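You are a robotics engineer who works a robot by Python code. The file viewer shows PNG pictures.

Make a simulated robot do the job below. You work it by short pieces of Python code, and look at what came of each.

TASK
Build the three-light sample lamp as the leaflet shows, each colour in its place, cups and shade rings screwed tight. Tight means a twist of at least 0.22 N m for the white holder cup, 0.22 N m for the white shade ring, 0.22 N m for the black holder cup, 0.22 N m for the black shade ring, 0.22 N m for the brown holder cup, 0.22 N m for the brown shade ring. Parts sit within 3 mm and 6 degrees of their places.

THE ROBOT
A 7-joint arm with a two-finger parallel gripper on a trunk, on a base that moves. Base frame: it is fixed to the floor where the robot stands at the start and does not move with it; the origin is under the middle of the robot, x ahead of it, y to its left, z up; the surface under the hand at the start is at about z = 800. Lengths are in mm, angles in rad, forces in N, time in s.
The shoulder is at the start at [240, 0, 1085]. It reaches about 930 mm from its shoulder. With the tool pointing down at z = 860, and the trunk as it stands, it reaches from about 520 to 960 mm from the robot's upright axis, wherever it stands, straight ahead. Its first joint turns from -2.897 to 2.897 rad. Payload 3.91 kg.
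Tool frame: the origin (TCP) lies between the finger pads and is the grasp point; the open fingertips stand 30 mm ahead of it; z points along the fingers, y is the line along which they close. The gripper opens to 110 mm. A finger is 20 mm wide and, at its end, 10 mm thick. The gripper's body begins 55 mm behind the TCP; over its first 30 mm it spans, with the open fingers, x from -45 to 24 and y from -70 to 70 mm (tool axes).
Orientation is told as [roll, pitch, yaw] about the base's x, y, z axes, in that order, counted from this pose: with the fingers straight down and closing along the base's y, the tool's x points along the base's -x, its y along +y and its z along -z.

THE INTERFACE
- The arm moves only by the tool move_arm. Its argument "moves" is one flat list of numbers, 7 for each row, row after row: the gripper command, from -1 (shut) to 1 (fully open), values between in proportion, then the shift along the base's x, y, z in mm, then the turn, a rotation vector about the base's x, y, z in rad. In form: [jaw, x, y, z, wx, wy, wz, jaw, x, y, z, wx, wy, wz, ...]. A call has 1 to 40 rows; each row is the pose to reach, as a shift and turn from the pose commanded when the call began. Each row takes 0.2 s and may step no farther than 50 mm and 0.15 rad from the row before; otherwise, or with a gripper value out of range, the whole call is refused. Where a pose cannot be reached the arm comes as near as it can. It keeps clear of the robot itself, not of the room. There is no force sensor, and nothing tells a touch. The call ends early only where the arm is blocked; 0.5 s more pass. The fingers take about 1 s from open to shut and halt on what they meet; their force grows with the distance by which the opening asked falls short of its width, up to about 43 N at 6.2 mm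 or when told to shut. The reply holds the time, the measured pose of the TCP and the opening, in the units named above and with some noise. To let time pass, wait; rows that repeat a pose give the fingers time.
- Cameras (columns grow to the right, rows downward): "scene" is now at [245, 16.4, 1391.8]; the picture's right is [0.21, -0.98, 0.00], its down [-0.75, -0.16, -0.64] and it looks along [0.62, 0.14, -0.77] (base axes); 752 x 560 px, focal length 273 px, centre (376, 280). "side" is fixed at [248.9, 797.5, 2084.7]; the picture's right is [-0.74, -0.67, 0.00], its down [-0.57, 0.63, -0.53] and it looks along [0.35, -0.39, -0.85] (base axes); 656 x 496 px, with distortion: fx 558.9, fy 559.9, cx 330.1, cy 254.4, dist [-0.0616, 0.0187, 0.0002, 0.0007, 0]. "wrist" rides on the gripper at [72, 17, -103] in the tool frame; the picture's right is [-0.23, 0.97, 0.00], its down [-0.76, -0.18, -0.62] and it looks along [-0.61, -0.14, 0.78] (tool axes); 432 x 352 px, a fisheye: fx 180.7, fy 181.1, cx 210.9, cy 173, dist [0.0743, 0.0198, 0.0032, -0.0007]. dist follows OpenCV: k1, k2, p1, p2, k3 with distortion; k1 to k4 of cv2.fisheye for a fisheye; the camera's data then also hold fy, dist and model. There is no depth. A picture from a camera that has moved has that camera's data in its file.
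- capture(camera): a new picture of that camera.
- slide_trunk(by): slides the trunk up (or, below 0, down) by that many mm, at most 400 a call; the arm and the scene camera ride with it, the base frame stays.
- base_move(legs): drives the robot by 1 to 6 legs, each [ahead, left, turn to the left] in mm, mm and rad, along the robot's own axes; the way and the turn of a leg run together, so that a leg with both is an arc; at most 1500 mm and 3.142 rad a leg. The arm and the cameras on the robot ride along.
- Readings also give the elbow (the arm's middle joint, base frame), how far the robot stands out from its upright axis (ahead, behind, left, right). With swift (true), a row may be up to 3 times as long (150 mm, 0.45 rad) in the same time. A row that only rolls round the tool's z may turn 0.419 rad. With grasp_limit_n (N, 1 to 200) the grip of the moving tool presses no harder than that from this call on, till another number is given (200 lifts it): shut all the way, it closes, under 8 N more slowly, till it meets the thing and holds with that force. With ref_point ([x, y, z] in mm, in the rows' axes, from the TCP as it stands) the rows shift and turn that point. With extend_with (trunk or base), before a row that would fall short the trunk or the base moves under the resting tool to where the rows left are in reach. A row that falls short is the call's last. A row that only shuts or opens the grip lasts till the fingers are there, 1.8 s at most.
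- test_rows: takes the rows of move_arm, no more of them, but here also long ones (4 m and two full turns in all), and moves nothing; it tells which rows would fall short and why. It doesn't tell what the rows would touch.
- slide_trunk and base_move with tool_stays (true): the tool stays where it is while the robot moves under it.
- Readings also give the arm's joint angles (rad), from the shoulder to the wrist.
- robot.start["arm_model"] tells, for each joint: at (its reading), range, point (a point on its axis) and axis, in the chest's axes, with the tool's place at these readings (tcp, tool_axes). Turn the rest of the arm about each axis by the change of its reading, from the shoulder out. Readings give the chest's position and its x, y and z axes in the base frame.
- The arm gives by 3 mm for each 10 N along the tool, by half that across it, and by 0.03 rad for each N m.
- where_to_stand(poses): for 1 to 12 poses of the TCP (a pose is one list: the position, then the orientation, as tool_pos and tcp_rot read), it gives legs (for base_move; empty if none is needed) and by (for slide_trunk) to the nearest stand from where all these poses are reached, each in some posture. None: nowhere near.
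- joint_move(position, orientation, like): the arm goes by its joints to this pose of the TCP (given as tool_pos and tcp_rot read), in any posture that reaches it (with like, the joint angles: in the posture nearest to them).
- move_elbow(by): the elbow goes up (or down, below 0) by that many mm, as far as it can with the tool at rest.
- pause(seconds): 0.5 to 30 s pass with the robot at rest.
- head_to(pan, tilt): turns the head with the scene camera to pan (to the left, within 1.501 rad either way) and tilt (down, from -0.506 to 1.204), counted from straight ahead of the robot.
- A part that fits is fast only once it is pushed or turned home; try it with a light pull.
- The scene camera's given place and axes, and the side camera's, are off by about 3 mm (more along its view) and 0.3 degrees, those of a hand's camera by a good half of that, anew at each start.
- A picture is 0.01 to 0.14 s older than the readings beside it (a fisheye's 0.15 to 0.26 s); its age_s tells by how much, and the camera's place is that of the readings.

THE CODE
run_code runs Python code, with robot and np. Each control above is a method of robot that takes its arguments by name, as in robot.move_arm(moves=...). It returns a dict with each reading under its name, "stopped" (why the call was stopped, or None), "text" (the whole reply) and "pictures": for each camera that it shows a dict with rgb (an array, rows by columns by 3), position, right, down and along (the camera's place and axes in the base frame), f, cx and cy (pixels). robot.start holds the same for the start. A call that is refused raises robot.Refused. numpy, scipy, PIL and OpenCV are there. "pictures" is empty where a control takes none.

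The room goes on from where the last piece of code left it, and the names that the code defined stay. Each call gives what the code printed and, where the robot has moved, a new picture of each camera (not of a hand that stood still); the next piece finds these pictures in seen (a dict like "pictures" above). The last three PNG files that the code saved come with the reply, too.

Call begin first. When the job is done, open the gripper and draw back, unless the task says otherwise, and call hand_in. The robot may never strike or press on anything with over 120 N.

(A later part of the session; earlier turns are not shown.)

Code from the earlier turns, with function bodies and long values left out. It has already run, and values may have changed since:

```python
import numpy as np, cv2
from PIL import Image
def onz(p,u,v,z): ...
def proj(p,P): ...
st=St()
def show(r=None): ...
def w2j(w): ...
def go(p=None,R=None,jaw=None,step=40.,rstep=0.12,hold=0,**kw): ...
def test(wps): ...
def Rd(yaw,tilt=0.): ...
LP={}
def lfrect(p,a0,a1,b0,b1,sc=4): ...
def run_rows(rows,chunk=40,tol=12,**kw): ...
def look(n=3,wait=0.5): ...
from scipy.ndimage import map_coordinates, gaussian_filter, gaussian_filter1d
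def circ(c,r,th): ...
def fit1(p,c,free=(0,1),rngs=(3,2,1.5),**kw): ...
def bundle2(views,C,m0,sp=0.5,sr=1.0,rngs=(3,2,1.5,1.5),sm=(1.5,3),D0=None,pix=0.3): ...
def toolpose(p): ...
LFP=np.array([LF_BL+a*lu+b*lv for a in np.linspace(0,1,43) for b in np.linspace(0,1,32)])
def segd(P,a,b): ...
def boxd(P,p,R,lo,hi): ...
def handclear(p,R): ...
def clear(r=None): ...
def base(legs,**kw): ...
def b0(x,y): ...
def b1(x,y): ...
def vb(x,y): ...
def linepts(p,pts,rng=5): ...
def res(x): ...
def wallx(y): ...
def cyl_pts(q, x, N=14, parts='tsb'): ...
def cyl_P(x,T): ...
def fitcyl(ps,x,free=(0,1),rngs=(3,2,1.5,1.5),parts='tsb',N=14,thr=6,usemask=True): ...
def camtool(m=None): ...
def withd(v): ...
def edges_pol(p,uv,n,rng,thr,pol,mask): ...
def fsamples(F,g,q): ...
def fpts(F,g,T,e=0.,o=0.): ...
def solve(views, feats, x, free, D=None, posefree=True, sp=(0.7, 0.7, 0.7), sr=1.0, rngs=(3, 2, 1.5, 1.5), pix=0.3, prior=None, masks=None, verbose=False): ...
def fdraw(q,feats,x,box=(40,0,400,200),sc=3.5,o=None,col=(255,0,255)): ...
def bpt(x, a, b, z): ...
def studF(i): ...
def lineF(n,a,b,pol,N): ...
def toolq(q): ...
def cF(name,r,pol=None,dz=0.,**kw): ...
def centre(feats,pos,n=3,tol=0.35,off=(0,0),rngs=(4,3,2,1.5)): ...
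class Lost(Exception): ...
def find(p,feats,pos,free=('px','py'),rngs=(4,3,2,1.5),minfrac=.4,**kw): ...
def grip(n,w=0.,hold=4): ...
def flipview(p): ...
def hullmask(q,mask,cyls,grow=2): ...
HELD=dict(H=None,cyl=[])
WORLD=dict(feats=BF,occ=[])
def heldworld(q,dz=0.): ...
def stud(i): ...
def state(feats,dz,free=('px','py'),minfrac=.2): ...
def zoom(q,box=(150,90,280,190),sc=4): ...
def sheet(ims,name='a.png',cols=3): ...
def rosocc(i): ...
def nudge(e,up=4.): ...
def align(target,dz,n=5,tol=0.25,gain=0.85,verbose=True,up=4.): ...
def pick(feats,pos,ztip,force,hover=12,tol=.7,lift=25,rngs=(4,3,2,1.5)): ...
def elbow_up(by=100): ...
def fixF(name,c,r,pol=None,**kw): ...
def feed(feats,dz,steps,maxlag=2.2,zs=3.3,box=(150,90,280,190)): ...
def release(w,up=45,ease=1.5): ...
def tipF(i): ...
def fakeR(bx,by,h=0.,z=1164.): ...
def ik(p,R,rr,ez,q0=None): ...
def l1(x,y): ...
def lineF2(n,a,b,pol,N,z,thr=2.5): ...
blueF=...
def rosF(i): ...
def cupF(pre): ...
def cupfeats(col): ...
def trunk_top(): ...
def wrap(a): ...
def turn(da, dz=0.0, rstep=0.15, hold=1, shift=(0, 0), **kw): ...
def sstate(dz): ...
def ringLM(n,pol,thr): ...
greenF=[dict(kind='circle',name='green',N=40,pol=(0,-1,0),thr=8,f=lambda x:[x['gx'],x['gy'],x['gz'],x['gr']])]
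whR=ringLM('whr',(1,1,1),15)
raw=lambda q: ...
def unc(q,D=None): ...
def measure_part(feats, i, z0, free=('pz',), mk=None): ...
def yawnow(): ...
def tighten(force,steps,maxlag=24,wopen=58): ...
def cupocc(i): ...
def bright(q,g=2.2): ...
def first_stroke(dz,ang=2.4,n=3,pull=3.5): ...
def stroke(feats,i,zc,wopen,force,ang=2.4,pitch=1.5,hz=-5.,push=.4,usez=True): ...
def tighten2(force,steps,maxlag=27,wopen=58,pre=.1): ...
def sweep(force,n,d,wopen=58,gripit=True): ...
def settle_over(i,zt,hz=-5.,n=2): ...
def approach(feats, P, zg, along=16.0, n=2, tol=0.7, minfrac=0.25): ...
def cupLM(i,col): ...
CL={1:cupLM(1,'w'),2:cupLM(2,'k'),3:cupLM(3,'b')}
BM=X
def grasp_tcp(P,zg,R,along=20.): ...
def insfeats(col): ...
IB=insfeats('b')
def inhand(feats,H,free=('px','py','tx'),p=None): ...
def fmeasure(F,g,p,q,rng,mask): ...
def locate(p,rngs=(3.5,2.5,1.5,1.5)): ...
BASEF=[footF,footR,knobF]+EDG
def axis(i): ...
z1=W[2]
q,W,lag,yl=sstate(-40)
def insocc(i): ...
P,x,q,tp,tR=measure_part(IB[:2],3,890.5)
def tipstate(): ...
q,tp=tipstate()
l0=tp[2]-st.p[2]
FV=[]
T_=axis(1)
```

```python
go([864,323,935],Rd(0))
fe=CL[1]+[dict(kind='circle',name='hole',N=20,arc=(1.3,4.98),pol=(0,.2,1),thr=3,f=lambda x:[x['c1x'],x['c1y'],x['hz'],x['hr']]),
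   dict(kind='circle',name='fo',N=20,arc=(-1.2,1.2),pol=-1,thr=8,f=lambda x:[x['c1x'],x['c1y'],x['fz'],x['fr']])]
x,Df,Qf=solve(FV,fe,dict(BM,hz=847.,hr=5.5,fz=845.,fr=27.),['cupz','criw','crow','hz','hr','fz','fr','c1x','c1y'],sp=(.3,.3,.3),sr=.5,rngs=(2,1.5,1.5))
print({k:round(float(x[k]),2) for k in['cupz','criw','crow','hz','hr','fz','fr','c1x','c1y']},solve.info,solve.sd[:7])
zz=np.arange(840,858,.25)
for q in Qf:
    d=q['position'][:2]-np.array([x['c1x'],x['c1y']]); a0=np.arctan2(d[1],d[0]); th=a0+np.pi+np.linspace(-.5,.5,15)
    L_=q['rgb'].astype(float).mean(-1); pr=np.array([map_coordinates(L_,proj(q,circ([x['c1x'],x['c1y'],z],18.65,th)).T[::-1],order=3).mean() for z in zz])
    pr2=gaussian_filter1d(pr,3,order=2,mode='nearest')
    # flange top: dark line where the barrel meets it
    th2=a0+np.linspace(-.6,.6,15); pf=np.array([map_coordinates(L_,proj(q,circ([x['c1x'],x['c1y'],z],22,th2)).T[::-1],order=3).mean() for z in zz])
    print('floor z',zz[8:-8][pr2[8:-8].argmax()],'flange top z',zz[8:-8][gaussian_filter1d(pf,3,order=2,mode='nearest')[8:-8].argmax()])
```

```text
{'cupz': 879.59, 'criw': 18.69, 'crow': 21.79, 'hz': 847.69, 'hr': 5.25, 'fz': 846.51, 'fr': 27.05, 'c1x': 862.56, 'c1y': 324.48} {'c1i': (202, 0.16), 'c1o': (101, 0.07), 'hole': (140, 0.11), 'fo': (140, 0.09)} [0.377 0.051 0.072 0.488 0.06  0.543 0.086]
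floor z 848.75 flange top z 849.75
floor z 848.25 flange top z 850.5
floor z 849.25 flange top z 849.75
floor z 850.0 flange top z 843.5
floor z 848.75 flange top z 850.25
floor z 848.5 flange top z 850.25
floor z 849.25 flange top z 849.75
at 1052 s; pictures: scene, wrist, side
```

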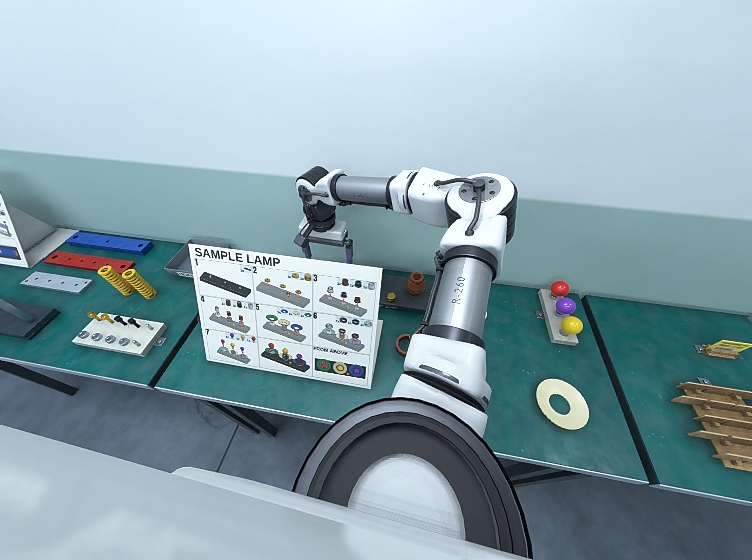

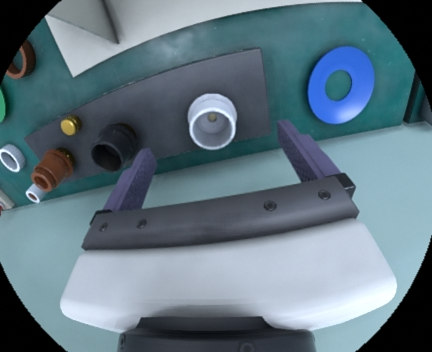

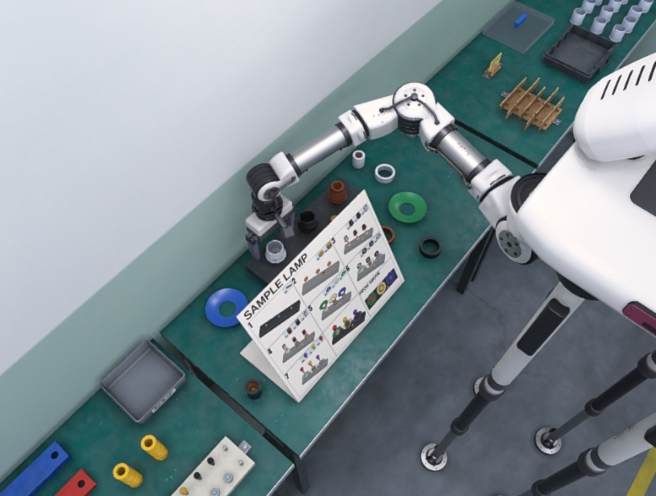

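```python
go([864,300,960],jaw=w2j(56)); go([860,40,960]); 
IW=insfeats('w'); Rt=Rd(0,.28); pg=grasp_tcp([922.5,-85],829,Rt); print(handclear(pg,Rt),handclear(pg+[0,0,25],Rt))
go([880,-60,940],Rt); go(pg-50*Rt[:,2]); print(clear()); show()
P,x,q=find(look(),IW,[922.5,-85,840.1]); print(P,solve.info)
P,x,q=approach(IW,P,850,along=20,n=1); print(clear()); P,x,q=approach(IW,P,829,along=20,n=1); print(clear())
grip(20); show(); z0=st.p[2]
go(st.p+[-5,0,35],step=10); go([800,-190,z0+35],step=30); go([800,-190,z0+5],step=15); go([800,-190,z0-1.],step=3,hold=2); show()
run_rows([(st.p,st.R,w2j(56))]*3); c=st.p+20*st.R[:,2]; go(st.p-45*st.R[:,2],step=15)
go([c[0],c[1],890],Rd(-.1))
P,x,q=find(look(),IW,[c[0],c[1],840.1],rngs=(6,4,3,2,1.5)); print(P,solve.info)
H,x,q=pick(IW,P,830.5,25,hover=10,lift=30)
x,qq=inhand(IW,H); x2,_=inhand(IW,H,('px','py','pz'))
sheet([fdraw(qq,IW,x,(150,90,280,200),6)])
```

```text
(207, 27) (206, 27)
{'upper': 298, 'fore': 209, 'hand': (201, 39), 'elbwall': 363}
t 1057.6 pos [904.6, -84.1, 895.3] rot [0.0, -0.277, 0.003] w 55.9 q [1.133, 1.735, -1.901, 1.759, -1.641, 0.991, -2.487] elb [546.7, -241.8, 1211.0] stop None
[924.473 -84.835 840.1  ] {'ii': (30, 0.36), 'io': (24, 0.11), 'ib': (16, 0.1)}
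part [924.548 -84.821 840.1  ] e [ 15.67    0.405 -25.713] {'ii': (30, 0.41), 'io': (24, 0.11), 'ib': (16, 0.06)}
part [925.484 -84.922 840.1  ] e [ 0.93  -0.74  -0.034] {'ii': (30, 0.31), 'io': (24, 0.17), 'ib': (16, 0.06)}
{'upper': 292, 'fore': 213, 'hand': (206, 24), 'elbwall': 348}
part [925.427 -84.909 840.1  ] e [  0.879  -0.727 -21.028] {'ii': (30, 0.31), 'io': (24, 0.17), 'ib': (16, 0.08)}
part [926.347 -86.118 840.1  ] e [ 1.016  0.374 -1.606] {'ii': (30, 0.16), 'io': (24, 0.16), 'ib': (16, 0.15)}
{'upper': 290, 'fore': 215, 'hand': (209, 24), 'elbwall': 345}
t 1064.4 pos [920.2, -85.7, 850.3] rot [0.0, -0.279, 0.003] w 35.0 q [1.077, 1.662, -1.96, 1.672, -1.696, 0.944, -2.492] elb [563.2, -234.2, 1179.2] stop None
t 1069.1 pos [800.4, -187.7, 849.3] rot [0.002, -0.28, 0.003] w 35.0 q [1.468, 1.726, -2.004, 1.916, -1.709, 0.859, -2.655] elb [433.3, -286.3, 1206.6] stop None
[ 804.983 -188.12   840.1  ] {'ii': (30, 0.55), 'io': (24, 0.11), 'ib': (16, 0.08)}
part [ 804.893 -188.576  840.1  ] tip [ 807.06 -187.65  848.95] err [-2.167 -0.927 -8.85 ] {'ii': (30, 0.68), 'io': (24, 0.12), 'ib': (16, 0.07)}
part [ 804.08  -188.236  840.1  ] tip [ 803.738 -187.79   848.994] err [ 0.342 -0.446 -8.894] {'ii': (30, 0.66), 'io': (24, 0.1), 'ib': (16, 0.06)}
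before grip [  1.437  -0.608 -20.636] tip 830.7336505037426 830.8
t 1078.6 pos [803.1, -187.9, 860.3] rot [0.001, -0.003, -0.102] w 34.5 q [1.316, 1.759, -1.998, 1.747, -1.443, 1.119, -2.681] elb [487.7, -270.4, 1216.7] stop None
('px', 'py', 'pz') [  1.424  -0.008 -20.324] {'ii': (26, 0.54), 'io': (16, 0.17), 'ib': (16, 0.13)}
('px', 'py') [  1.603  -0.042 -20.636] {'ii': (26, 0.52), 'io': (16, 0.17), 'ib': (16, 0.19)}
{'px': 1.73, 'py': 0.01, 'pz': -20.64, 'tx': -0.31, 'dr': 0.0} {'ii': (26, 0.33), 'io': (16, 0.2), 'ib': (16, 0.15)}
{'px': 1.45, 'py': -0.03, 'pz': -20.42, 'tx': 0.0, 'dr': 0.0} {'ii': (27, 0.35), 'io': (16, 0.18), 'ib': (16, 0.13)}
at 1081 s; pictures: scene, wrist, side, a.png
```

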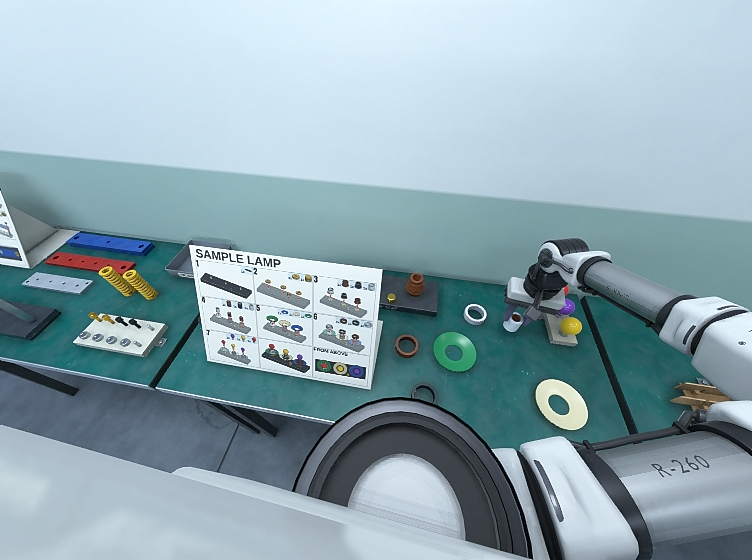

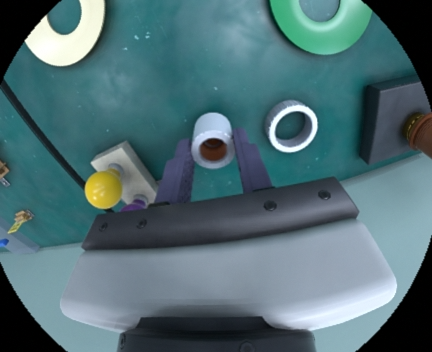

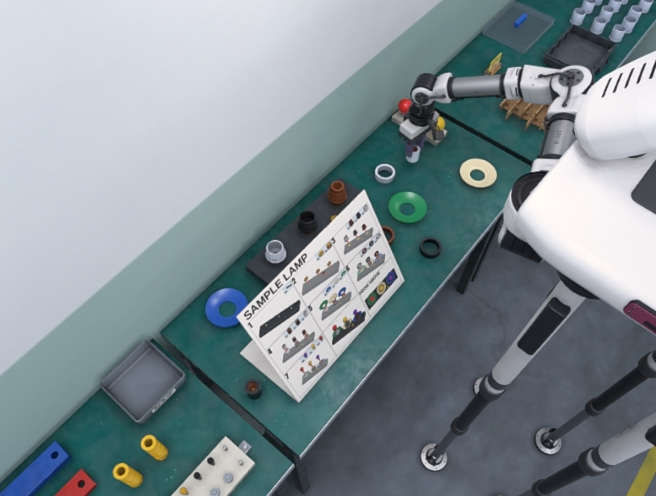

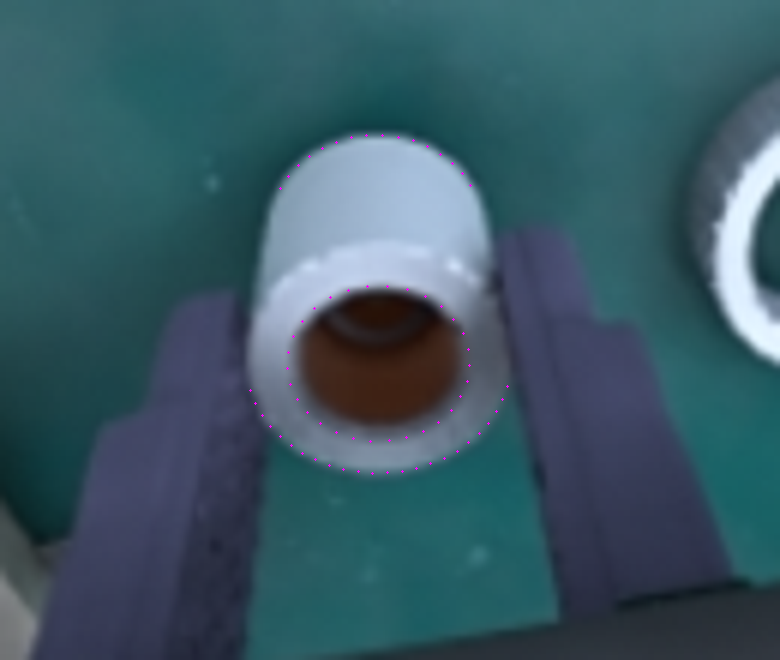

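```python
HELD.update(H=np.array([1.5,.1,-20.6]),cyl=[(0,-40,18,18)])
go([805,-185,970]); go([865,60,970],Rd(0)); trunk_top(); elbow_up(60); print(clear())
T=axis(1); go([T[0],T[1],970]); print(clear()); go([T[0],T[1],879+60.6+4.5],step=15,hold=1); print(clear())
q,W,e=align(T,-40,n=4,tol=.4)
q,W,lag=feed(IW[1:2],-40,[W[2]-877.5,2,4,8,8,3,2,1.5,1.5],maxlag=1.8,box=(150,90,280,190))
```

```text
elbow [607.1, -151.6, 1314.7] None
{'upper': 284, 'fore': 136, 'hand': (58, 36), 'elbwall': 296}
{'upper': 158, 'fore': 94, 'hand': (42, 29), 'elbwall': 188}
{'upper': 148, 'fore': 77, 'hand': (42, 29), 'elbwall': 185}
 held [863.844 324.541 881.026] err [-1.108 -0.093] rpy [ 0.6  3.2 -0.3] sd [0.187 0.137 0.086] {'foot': (39, 0.18), 'footR': (13, 0.05), 'knob': (24, 0.37), 'front': (58, 0.15), 'back': (18, 0.18), 'right': (8, 0.41), 'left': (19, 0.18), 'blue': (40, 0.13), 'bluei': (24, 0.11), 'whr': (27, 0.21), 'whri': (30, 0.28), 'green': (5, 0.19), 'c2i': (30, 0.25)}
 held [862.909 325.046 881.24 ] err [-0.174 -0.597] rpy [0.9 2.9 0.1] sd [0.188 0.142 0.089] 
 held [863.005 324.544 882.14 ] err [-0.27  -0.096] rpy [0.6 3.2 0. ] sd [0.187 0.134 0.088] 
held [863.015 324.513 882.231] lag [ 0.067  0.52  -1.265] dH [-0.088  0.131  0.   ] rpy [ 0.5  3.3 -0. ] w 34.5
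held [863.069 324.506 877.13 ] lag [ 0.193  0.5   -1.724] dH [-0.098  0.067  0.   ] rpy [ 0.7  4.4 -0.3] w 34.5
held [862.907 324.292 875.581] lag [-0.098  0.254 -1.276] dH [-0.125  0.232  0.   ] rpy [ 1.3  2.3 -0.2] w 34.5
held [862.923 324.213 871.667] lag [-0.08   0.191 -1.19 ] dH [-0.067 -0.076  0.   ] rpy [1.  2.3 0.3] w 34.5
held [862.822 324.553 863.826] lag [-0.162  0.512 -1.031] dH [-0.091 -0.301  0.   ] rpy [1.3 2.7 0.3] w 34.5
held [862.87  324.551 856.495] lag [-0.105  0.507 -0.361] dH [-0.124 -0.265  0.   ] rpy [1.3 2.8 0.3] w 34.5
held [862.923 324.569 853.338] lag [-0.021  0.545 -0.518] dH [ 0.12  -0.112  0.   ] rpy [1.  3.3 0.1] w 34.5
held [862.86  324.451 851.647] lag [-0.13   0.402 -0.21 ] dH [ 0.201 -0.074  0.   ] rpy [1.4 2.6 0.3] w 34.5
held [862.845 324.426 851.105] lag [-0.213  0.462  0.747] dH [ 0.18  -0.102  0.   ] rpy [0.  1.4 0.4] w 34.5
  resistance 2.0
at 1101 s; pictures: scene, wrist, side, a.png
```

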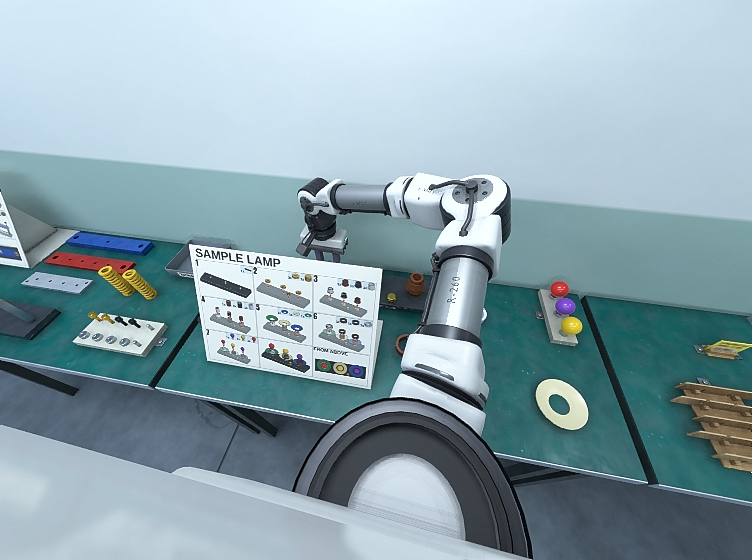

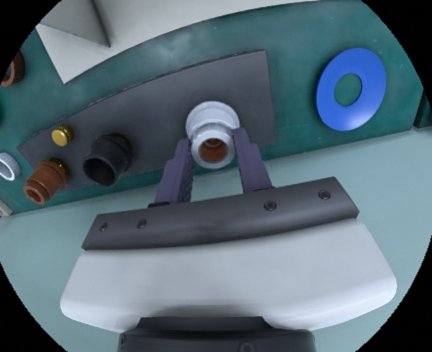

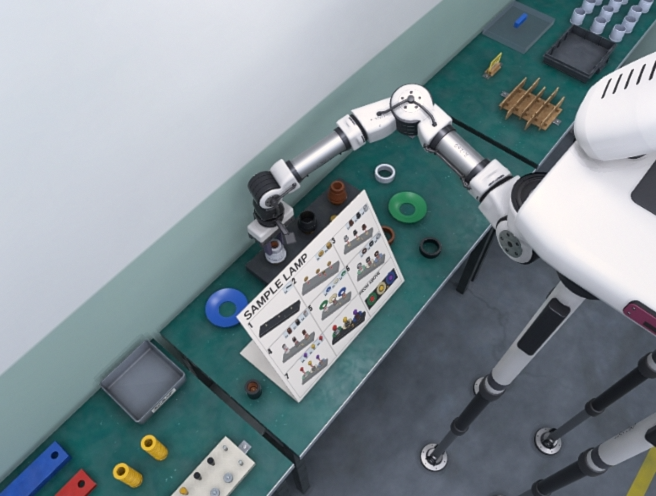

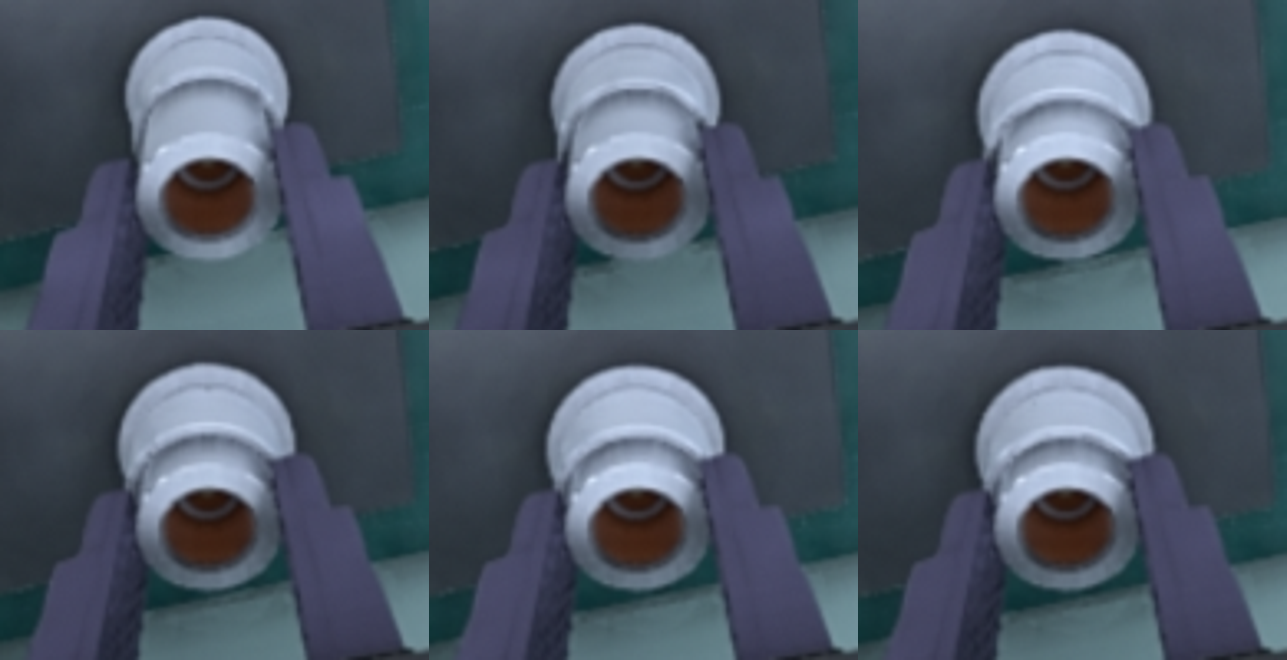

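```python
go(st.p+[0,0,-3.5],step=2,hold=1); q,W=state(IW[1:2],-40)
release(54,up=55,ease=4.5)
WORLD['occ']=[insocc(3),cupocc(2),insocc(1)]; WORLD['feats']=BASEF+blueF+whR+greenF+CL[2][:1]
go([864,60,970]); go([720,40,1170]); show(); print(clear())
PK=np.array([652.,614.])
for bx,by in[(40,650),(40,780),(40,900),(100,900)]:
    o=[]
    for yaw,tl in((-1.57,.25),(-1.57,.35),(-1.3,.3)):
        R=Rd(yaw,tl); p=grasp_tcp(PK,829,R)
        q_,P_,err=ik(p,R,fakeR(bx,by),1190,[1.,1.8,-2,2.3,-1.7,1.1,-.5])
        o.append((yaw,tl,handclear(p,R)[0],round(segd(LFP,P_[3],P_[5])-58),round(err),np.round(q_[[3,6]],2)))
    print(bx,by,o)
print(onz(*l1(1075,255),800),onz(*l1(1228,318),905),onz(*l1(757,377),820),onz(*l1(827,230),855))
```

```text
held [862.879 324.43  851.079] lag [-0.24   0.465  4.22 ] dH [ 0.191 -0.042  0.   ] rpy [0.  0.4 0.4] w 34.5
t 1108.5 pos [720.3, 39.0, 1169.8] rot [0.002, -0.003, 0.0] w 54.4 q [1.271, 1.97, -1.162, 2.117, -1.018, 1.679, -2.182] elb [492.1, -237.0, 1315.7] stop None
{'upper': 302, 'fore': 264, 'hand': (79, 184), 'elbwall': 415}
40 650 [(-1.57, 0.25, 25, 29, 0, array([ 2.2 , -0.32])), (-1.57, 0.35, 34, 35, 0, array([ 2.19, -0.26])), (-1.3, 0.3, 18, 43, 0, array([ 2.25, -0.51]))]
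40 780 [(-1.57, 0.25, 25, 46, 0, array([ 2.15, -0.66])), (-1.57, 0.35, 34, 58, 0, array([ 2.16, -0.59])), (-1.3, 0.3, 18, 60, 0, array([ 2.21, -0.86]))]
40 900 [(-1.57, 0.25, 25, 53, 0, array([ 1.99, -1.  ])), (-1.57, 0.35, 34, 71, 0, array([ 2.02, -0.92])), (-1.3, 0.3, 18, 66, 0, array([ 2.05, -1.2 ]))]
100 900 [(-1.57, 0.25, 25, 53, 0, array([ 2.15, -0.99])), (-1.57, 0.35, 34, 71, 0, array([ 2.18, -0.9 ])), (-1.3, 0.3, 18, 66, 0, array([ 2.21, -1.2 ]))]
[713.466 856.698 800.   ] [697.801 846.404 905.   ] [622.815 728.819 820.   ] [598.204 785.636 855.   ]
at 1108 s; pictures: scene, wrist, side
```

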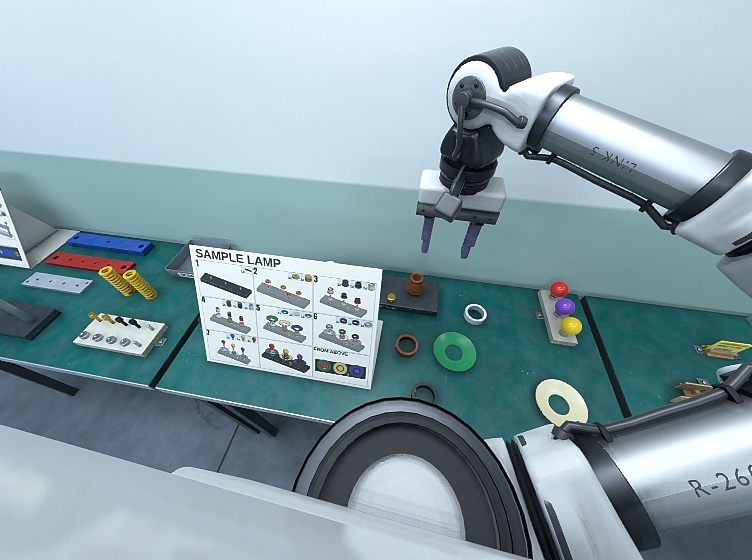

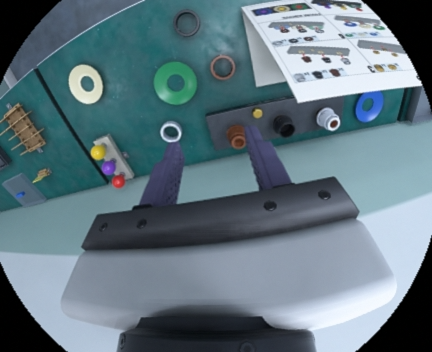

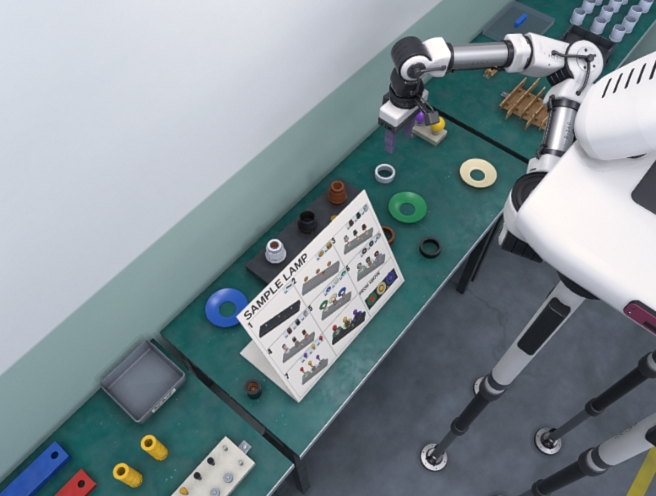

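```python
base([[-87,0,0],[0,730,0]]); show(); print(clear())
Rt=Rd(-1.57,.32); pg=grasp_tcp(PK,829,Rt)
go([645,720,1080],Rd(-.8,.1)); print(clear()); go([650,665,980],Rt); print(clear())
go(pg-55*Rt[:,2]); print(clear()); show()
IK_=insfeats('k'); p=look(); 
IK_[0]=cF('ii',11.3,(-1,.2,.6),N=30,maxr=2.5,thr=5)
P,x,q=find(p,IK_,[PK[0],PK[1],840.1]); print(P,solve.info)
sheet([fdraw(bright(q,1.6),IK_,x,(150,70,280,190),6)])
```

```text
base [35.6, 795.8, 0.0] None
t 1115.1 pos [632.6, 769.0, 1168.8] rot [0.002, 0.002, 0.001] w 54.4 q [1.267, 1.97, -1.166, 2.115, -1.018, 1.679, -2.182] elb [405.5, 493.2, 1318.0] stop None
{'upper': 328, 'fore': 281, 'hand': (163, 240), 'elbwall': 474}
{'upper': 326, 'fore': 214, 'hand': (125, 218), 'elbwall': 497}
{'upper': 292, 'fore': 137, 'hand': (73, 222), 'elbwall': 469}
{'upper': 268, 'fore': 84, 'hand': (47, 219), 'elbwall': 467}
t 1120.1 pos [652.7, 637.9, 901.3] rot [-0.001, -0.323, -1.568] w 54.4 q [1.279, 1.758, -1.862, 2.189, -1.789, 1.482, -0.648] elb [409.7, 462.6, 1217.9] stop None
[654.124 609.694 840.1  ] {'ii': (30, 0.99), 'io': (23, 0.15), 'ib': (16, 0.13)}
at 1121 s; pictures: scene, wrist, side, a.png
```

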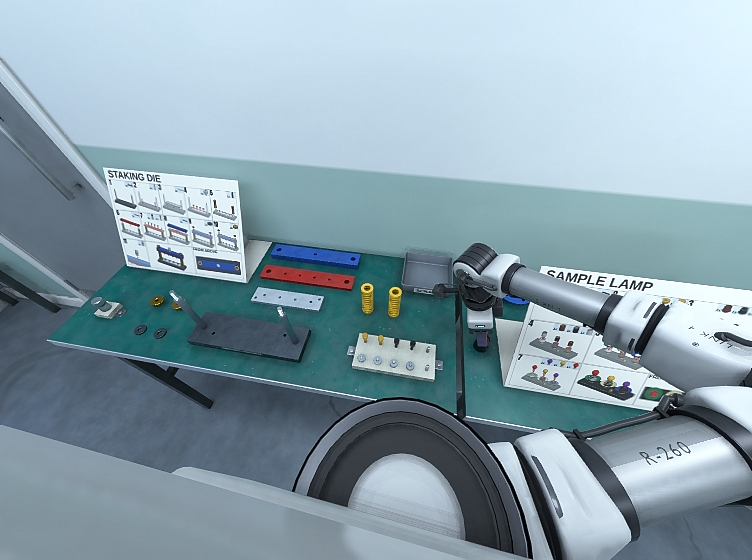

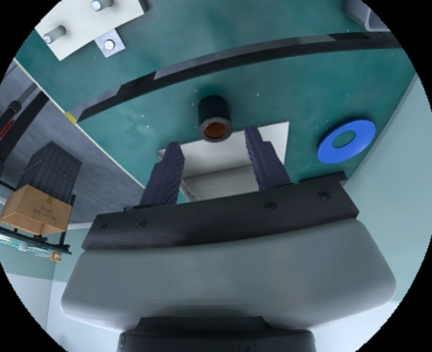

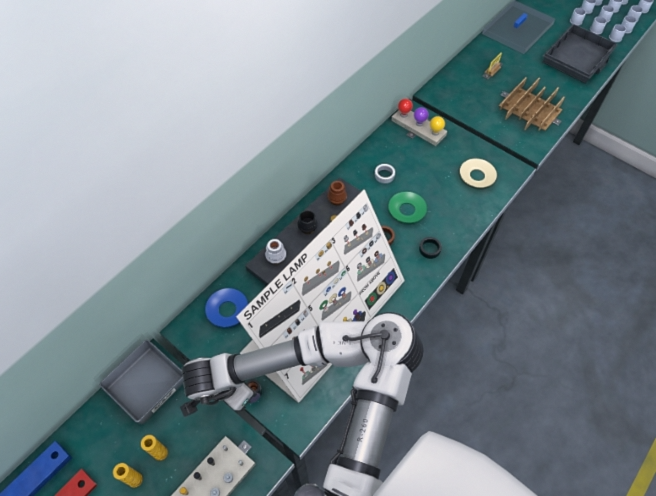

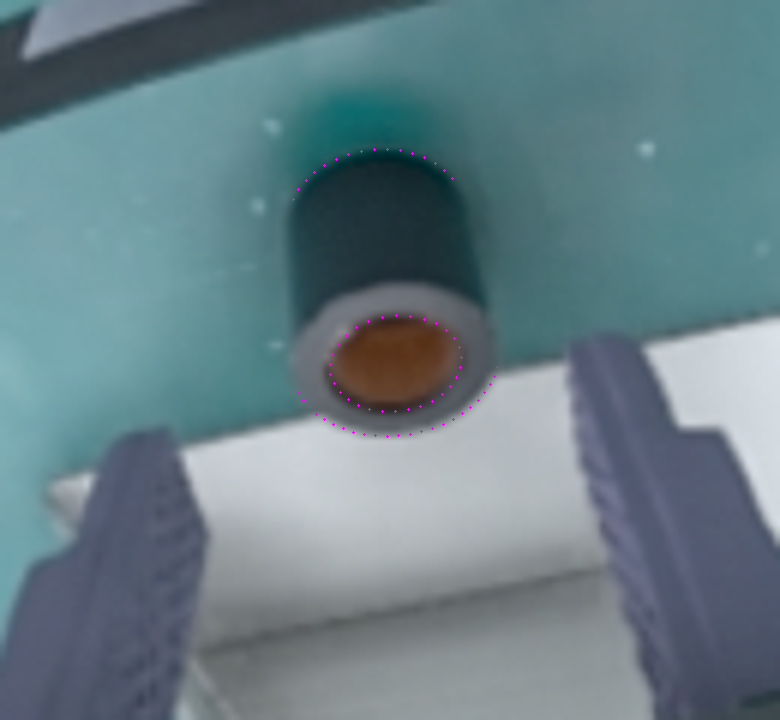

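```python
IK_[0]=cF('ii',12.2,(0,1,1),N=30,maxr=2.5,thr=5)
P,x,q=approach(IK_,P,850,along=20,n=1); print(clear()); P,x,q=approach(IK_,P,829,along=20,n=1); print(clear())
grip(22); show(); z0=st.p[2]
go(st.p+[0,10,30],step=10); go([650,665,980]); go([645,720,1100],Rd(-.8,.32)); go([650,760,1190],Rd(0,.32)); print(clear()); show()
base([[0,-728,0],[90,0,0]]); show(); print(clear())
```

```text
part [654.063 609.63  840.1  ] e [  1.915 -21.505 -32.882] {'ii': (30, 0.28), 'io': (24, 0.2), 'ib': (16, 0.12)}
part [653.99  610.219 840.1  ] e [0.877 0.385 1.508] {'ii': (27, 0.23), 'io': (24, 0.62), 'ib': (16, 0.19)}
{'upper': 265, 'fore': 59, 'hand': (27, 220), 'elbwall': 474}
part [653.991 610.256 840.1  ] e [  0.876   0.427 -19.497] {'ii': (27, 0.29), 'io': (24, 0.65), 'ib': (16, 0.23)}
part [654.276 611.003 840.1  ] e [-0.015  0.315  0.699] {'ii': (25, 0.33), 'io': (24, 0.71), 'ib': (16, 0.19)}
{'upper': 255, 'fore': 53, 'hand': (28, 218), 'elbwall': 469}
t 1126.5 pos [655.5, 617.1, 847.2] rot [0.001, -0.323, -1.568] w 35.3 q [1.279, 1.689, -1.981, 2.126, -1.904, 1.41, -0.67] elb [410.1, 459.6, 1188.0] stop None
{'upper': 313, 'fore': 284, 'hand': (160, 260), 'elbwall': 485}
t 1132.3 pos [652.0, 759.8, 1191.1] rot [0.003, -0.319, 0.003] w 35.3 q [1.309, 1.852, -1.0, 2.21, -1.267, 1.658, -2.133] elb [395.1, 473.9, 1276.3] stop None
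base [114.7, 69.0, -0.022] None
t 1139.3 pos [731.6, 24.6, 1191.0] rot [0.002, -0.319, -0.016] w 35.3 q [1.309, 1.85, -1.002, 2.211, -1.267, 1.658, -2.131] elb [467.9, -257.7, 1275.3] stop None
{'upper': 307, 'fore': 283, 'hand': (103, 209), 'elbwall': 441}
at 1139 s; pictures: scene, wrist, side
```

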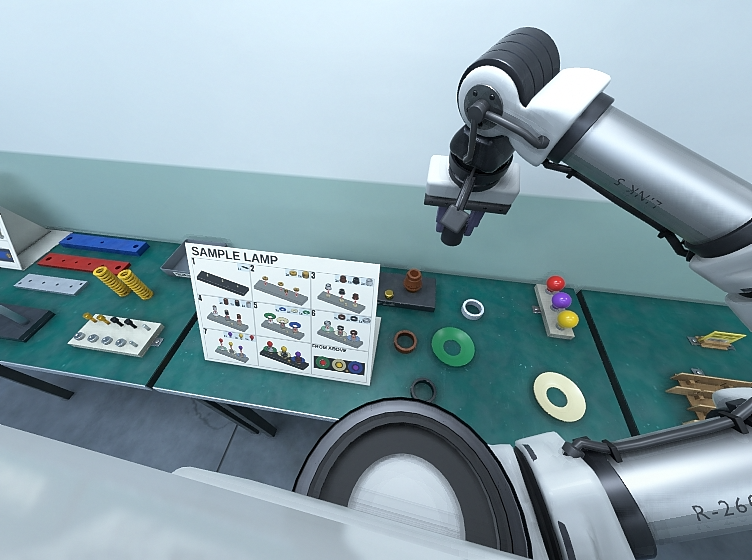

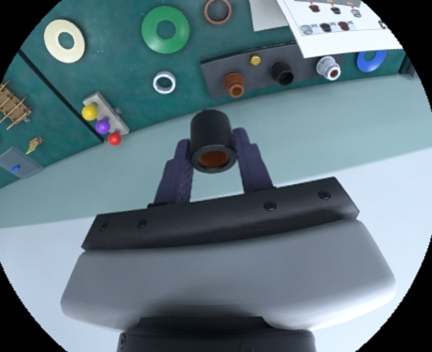

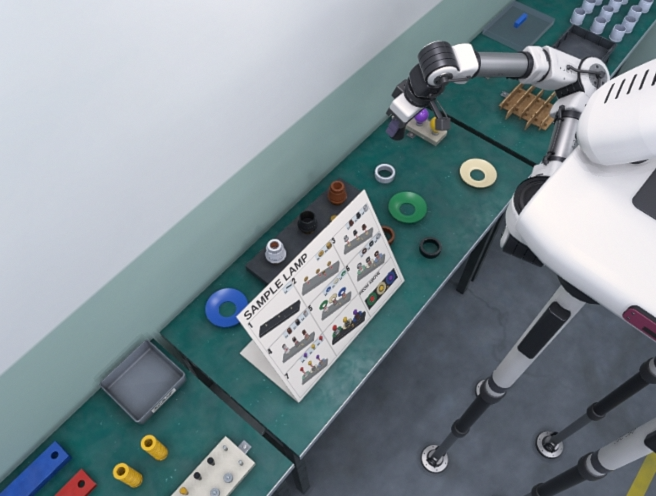

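```python
import inspect
print(st.p, st.jaw, z0)
print(st.R)
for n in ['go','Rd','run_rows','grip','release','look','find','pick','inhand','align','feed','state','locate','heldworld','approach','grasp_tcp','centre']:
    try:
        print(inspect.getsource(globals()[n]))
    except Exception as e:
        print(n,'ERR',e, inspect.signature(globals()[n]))
```

```text
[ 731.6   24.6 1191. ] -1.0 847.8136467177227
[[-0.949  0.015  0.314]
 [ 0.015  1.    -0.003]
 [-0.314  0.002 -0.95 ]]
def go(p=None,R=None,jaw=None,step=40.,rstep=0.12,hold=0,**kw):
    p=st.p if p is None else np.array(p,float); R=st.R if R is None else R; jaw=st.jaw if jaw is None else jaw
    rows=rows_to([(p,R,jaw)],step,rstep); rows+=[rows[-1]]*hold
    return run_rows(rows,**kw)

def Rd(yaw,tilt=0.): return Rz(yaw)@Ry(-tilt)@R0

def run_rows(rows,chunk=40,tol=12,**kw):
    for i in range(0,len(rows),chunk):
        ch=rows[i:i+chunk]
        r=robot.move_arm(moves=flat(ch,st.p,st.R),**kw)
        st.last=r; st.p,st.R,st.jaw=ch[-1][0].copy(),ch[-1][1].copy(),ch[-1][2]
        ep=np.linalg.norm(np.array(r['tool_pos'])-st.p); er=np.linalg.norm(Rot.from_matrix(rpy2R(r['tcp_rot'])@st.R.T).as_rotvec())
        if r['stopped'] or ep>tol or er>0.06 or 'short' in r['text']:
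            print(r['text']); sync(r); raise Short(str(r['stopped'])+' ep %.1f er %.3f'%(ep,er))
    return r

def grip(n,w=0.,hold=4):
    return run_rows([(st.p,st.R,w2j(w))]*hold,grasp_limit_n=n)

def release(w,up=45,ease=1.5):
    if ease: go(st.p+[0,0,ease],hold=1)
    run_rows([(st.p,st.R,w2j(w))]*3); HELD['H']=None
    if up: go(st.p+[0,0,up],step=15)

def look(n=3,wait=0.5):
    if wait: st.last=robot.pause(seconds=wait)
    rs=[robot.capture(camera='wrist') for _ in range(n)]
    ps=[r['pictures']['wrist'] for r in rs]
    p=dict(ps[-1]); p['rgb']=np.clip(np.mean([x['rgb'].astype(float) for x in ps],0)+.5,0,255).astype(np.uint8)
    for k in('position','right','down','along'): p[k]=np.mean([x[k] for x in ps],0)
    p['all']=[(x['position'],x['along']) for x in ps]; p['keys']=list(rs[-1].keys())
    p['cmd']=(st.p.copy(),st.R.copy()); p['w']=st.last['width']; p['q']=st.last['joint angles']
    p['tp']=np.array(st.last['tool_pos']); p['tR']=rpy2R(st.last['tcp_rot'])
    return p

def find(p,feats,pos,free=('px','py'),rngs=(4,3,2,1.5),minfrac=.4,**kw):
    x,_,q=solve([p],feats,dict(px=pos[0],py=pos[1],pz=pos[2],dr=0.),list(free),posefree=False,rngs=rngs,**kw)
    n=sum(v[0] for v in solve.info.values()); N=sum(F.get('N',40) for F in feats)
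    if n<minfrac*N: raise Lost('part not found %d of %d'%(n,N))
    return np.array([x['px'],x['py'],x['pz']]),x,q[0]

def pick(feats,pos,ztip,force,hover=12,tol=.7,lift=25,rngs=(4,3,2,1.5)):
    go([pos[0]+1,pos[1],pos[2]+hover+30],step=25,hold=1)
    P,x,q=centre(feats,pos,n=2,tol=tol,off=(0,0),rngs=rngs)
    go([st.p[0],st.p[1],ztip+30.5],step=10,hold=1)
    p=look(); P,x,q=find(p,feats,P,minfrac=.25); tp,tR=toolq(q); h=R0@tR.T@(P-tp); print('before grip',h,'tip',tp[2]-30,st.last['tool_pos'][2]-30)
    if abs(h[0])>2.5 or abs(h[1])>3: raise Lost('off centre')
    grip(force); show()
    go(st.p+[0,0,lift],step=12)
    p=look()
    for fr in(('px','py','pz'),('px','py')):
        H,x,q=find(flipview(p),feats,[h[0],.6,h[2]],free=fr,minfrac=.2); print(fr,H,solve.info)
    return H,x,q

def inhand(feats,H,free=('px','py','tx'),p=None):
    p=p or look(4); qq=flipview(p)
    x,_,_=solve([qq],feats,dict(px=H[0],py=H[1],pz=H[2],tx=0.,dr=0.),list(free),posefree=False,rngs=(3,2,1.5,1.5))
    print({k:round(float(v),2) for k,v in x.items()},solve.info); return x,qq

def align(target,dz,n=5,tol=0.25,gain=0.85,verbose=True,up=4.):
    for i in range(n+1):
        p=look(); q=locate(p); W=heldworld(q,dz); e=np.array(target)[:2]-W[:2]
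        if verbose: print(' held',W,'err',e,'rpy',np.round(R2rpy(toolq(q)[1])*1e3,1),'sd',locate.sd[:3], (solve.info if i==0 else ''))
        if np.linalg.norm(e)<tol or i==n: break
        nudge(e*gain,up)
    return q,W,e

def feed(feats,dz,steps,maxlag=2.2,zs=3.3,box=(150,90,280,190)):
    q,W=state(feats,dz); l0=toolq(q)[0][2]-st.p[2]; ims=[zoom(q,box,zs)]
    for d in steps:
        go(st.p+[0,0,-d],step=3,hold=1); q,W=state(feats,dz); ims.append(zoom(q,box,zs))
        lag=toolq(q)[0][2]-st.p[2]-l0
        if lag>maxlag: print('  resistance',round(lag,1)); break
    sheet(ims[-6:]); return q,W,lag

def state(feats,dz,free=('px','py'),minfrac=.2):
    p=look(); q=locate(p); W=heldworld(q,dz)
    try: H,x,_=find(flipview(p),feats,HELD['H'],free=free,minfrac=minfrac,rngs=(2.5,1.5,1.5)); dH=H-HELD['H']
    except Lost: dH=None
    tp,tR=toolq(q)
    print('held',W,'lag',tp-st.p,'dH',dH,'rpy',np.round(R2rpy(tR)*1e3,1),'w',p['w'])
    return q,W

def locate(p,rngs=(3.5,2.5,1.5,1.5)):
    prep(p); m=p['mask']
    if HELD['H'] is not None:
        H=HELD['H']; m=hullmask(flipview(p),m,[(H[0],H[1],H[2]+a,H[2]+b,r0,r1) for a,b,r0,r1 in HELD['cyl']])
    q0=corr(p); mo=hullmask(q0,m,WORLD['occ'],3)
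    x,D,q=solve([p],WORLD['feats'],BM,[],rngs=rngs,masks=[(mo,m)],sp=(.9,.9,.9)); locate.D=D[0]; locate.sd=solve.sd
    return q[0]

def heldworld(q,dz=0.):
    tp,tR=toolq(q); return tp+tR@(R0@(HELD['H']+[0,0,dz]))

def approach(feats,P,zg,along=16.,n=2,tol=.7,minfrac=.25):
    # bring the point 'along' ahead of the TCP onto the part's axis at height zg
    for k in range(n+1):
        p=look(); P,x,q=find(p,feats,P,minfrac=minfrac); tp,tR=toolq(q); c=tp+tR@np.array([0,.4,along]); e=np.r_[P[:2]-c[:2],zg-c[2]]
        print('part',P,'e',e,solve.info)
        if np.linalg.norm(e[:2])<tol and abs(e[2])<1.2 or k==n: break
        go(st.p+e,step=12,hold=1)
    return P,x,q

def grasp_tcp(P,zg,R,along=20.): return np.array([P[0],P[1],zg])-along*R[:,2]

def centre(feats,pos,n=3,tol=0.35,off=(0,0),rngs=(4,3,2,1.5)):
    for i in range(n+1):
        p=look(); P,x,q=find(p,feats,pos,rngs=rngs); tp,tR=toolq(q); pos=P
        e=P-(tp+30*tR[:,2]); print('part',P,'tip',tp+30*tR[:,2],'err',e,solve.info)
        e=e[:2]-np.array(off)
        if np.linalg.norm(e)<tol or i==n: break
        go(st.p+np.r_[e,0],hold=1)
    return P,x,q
at 1139 s; pictures: none, as the robot has not moved
```

```python
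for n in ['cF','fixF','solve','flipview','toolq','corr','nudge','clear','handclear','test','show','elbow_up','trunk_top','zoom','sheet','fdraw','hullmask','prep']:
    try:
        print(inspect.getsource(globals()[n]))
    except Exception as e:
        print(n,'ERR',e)
print(IK_, HELD, WORLD['occ'], [F['name'] for F in WORLD['feats']])
print(test([([800,-190,1100],Rd(0,.32)),([800,-190,850],Rd(0,.32))]))
```

```text
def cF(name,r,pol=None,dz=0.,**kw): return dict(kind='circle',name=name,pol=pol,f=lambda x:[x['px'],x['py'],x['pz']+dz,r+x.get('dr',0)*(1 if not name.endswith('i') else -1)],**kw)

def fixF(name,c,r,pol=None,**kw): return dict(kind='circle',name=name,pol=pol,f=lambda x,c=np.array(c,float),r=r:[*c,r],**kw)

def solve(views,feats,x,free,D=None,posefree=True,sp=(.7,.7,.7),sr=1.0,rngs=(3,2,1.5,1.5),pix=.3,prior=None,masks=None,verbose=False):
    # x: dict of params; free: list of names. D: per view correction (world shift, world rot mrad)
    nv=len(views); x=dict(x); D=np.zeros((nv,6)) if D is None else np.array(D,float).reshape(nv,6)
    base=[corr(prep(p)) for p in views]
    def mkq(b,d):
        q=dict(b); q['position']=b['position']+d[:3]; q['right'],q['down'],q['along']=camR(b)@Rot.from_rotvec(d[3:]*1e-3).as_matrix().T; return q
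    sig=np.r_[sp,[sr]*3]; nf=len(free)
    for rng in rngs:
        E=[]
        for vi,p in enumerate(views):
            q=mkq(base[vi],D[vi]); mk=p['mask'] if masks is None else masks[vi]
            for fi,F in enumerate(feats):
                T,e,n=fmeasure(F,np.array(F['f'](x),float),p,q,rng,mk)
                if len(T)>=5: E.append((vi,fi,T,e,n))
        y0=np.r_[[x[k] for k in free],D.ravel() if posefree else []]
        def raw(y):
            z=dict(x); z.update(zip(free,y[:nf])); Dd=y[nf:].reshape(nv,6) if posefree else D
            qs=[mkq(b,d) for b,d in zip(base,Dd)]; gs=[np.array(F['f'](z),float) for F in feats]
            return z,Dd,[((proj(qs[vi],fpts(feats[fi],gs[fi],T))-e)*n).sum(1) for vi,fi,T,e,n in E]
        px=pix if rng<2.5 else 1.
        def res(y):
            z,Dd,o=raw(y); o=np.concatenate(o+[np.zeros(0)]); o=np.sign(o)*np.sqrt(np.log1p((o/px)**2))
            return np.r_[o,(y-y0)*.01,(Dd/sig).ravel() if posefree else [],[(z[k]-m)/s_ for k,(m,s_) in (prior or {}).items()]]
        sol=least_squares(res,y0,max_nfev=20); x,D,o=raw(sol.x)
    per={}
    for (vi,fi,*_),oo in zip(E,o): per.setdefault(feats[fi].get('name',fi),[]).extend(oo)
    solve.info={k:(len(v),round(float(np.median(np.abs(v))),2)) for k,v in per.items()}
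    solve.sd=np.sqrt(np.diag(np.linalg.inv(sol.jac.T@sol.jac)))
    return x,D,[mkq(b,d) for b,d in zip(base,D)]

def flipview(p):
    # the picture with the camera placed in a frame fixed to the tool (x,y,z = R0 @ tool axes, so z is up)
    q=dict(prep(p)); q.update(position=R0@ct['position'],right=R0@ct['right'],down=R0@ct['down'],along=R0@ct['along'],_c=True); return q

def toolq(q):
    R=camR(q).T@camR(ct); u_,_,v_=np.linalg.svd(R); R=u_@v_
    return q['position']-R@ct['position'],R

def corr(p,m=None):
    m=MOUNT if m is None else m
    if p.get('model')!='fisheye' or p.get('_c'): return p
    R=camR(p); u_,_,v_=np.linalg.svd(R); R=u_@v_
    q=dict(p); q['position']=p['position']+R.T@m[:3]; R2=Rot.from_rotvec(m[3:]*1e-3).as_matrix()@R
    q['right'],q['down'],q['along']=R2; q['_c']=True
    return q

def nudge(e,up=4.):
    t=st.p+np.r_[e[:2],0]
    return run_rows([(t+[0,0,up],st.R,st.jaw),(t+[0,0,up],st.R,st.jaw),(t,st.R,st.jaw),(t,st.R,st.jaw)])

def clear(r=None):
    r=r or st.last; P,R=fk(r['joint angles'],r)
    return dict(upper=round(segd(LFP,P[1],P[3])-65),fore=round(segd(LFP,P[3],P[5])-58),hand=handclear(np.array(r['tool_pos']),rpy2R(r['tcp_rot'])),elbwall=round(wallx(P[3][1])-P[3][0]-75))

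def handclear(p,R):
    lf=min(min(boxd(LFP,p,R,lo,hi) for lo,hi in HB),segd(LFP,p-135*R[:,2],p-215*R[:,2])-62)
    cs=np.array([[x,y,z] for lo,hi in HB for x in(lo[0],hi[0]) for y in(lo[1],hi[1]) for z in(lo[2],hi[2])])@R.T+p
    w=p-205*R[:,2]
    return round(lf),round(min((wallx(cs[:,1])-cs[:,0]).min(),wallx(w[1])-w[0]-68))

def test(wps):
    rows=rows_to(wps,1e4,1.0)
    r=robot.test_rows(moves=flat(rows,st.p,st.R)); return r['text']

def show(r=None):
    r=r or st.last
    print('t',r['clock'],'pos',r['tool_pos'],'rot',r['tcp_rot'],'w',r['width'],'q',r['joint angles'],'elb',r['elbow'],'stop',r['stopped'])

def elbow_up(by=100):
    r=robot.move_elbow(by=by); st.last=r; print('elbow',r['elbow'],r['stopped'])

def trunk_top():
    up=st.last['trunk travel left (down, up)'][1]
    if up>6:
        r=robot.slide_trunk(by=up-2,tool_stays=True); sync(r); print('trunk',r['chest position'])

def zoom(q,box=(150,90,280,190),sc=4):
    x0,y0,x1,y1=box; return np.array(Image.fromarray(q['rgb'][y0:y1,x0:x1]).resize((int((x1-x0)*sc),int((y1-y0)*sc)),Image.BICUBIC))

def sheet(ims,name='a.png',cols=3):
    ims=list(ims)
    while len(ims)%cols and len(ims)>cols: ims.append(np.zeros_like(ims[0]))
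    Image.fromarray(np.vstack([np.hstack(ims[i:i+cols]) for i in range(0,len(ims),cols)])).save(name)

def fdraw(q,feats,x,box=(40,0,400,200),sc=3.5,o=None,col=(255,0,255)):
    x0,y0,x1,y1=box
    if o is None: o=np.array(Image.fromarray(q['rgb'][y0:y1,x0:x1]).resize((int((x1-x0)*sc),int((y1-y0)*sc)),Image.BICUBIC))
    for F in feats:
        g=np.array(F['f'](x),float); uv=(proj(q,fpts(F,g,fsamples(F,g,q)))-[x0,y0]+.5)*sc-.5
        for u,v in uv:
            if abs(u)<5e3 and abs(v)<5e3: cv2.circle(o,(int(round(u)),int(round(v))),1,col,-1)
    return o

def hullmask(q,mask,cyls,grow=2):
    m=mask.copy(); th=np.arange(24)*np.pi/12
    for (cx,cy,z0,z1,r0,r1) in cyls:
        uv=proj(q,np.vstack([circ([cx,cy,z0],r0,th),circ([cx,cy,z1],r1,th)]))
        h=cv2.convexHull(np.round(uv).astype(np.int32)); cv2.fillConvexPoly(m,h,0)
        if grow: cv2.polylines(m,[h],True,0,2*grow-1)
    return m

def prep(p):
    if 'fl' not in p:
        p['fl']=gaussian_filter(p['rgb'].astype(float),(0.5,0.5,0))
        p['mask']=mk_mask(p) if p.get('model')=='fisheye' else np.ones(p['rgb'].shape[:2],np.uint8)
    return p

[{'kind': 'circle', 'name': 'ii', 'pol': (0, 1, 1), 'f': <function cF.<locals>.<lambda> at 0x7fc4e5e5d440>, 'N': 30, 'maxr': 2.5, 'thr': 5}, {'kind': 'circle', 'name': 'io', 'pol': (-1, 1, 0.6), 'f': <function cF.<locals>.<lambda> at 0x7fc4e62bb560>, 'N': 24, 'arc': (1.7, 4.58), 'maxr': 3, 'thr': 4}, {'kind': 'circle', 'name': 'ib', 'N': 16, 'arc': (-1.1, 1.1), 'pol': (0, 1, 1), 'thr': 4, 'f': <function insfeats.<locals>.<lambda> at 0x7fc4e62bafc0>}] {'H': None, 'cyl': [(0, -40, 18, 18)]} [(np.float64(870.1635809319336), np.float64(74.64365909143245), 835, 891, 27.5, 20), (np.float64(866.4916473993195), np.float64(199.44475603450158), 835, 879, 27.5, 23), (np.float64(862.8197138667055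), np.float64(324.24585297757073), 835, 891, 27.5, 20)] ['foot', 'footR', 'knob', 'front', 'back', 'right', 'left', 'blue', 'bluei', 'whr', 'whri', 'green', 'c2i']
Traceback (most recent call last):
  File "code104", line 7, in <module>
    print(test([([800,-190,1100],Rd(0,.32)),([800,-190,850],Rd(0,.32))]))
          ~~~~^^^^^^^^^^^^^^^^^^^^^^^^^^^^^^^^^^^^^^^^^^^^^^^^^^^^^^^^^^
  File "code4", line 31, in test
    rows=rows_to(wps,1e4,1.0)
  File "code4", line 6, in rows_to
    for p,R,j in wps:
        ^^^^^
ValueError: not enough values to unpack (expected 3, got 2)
at 1139 s; pictures: none, as the robot has not moved
```

```python
print(test([(np.array([800,-190,1100.]),Rd(0,.32),-1),(np.array([800,-190,850.]),Rd(0,.32),-1)]))
go([780,-150,1120],Rd(0,.32),step=35)
go([795,-190,z0+50],Rd(0,.32),step=30,hold=1); show()
```

```text
every row is in reach
t 1143.1 pos [795.5, -189.6, 895.9] rot [-0.005, -0.32, -0.006] w 35.3 q [1.58, 1.344, -1.602, 1.965, -1.915, 1.332, -2.761] elb [383.6, -282.6, 1078.9] stop None
at 1143 s; pictures: scene, wrist, side
```

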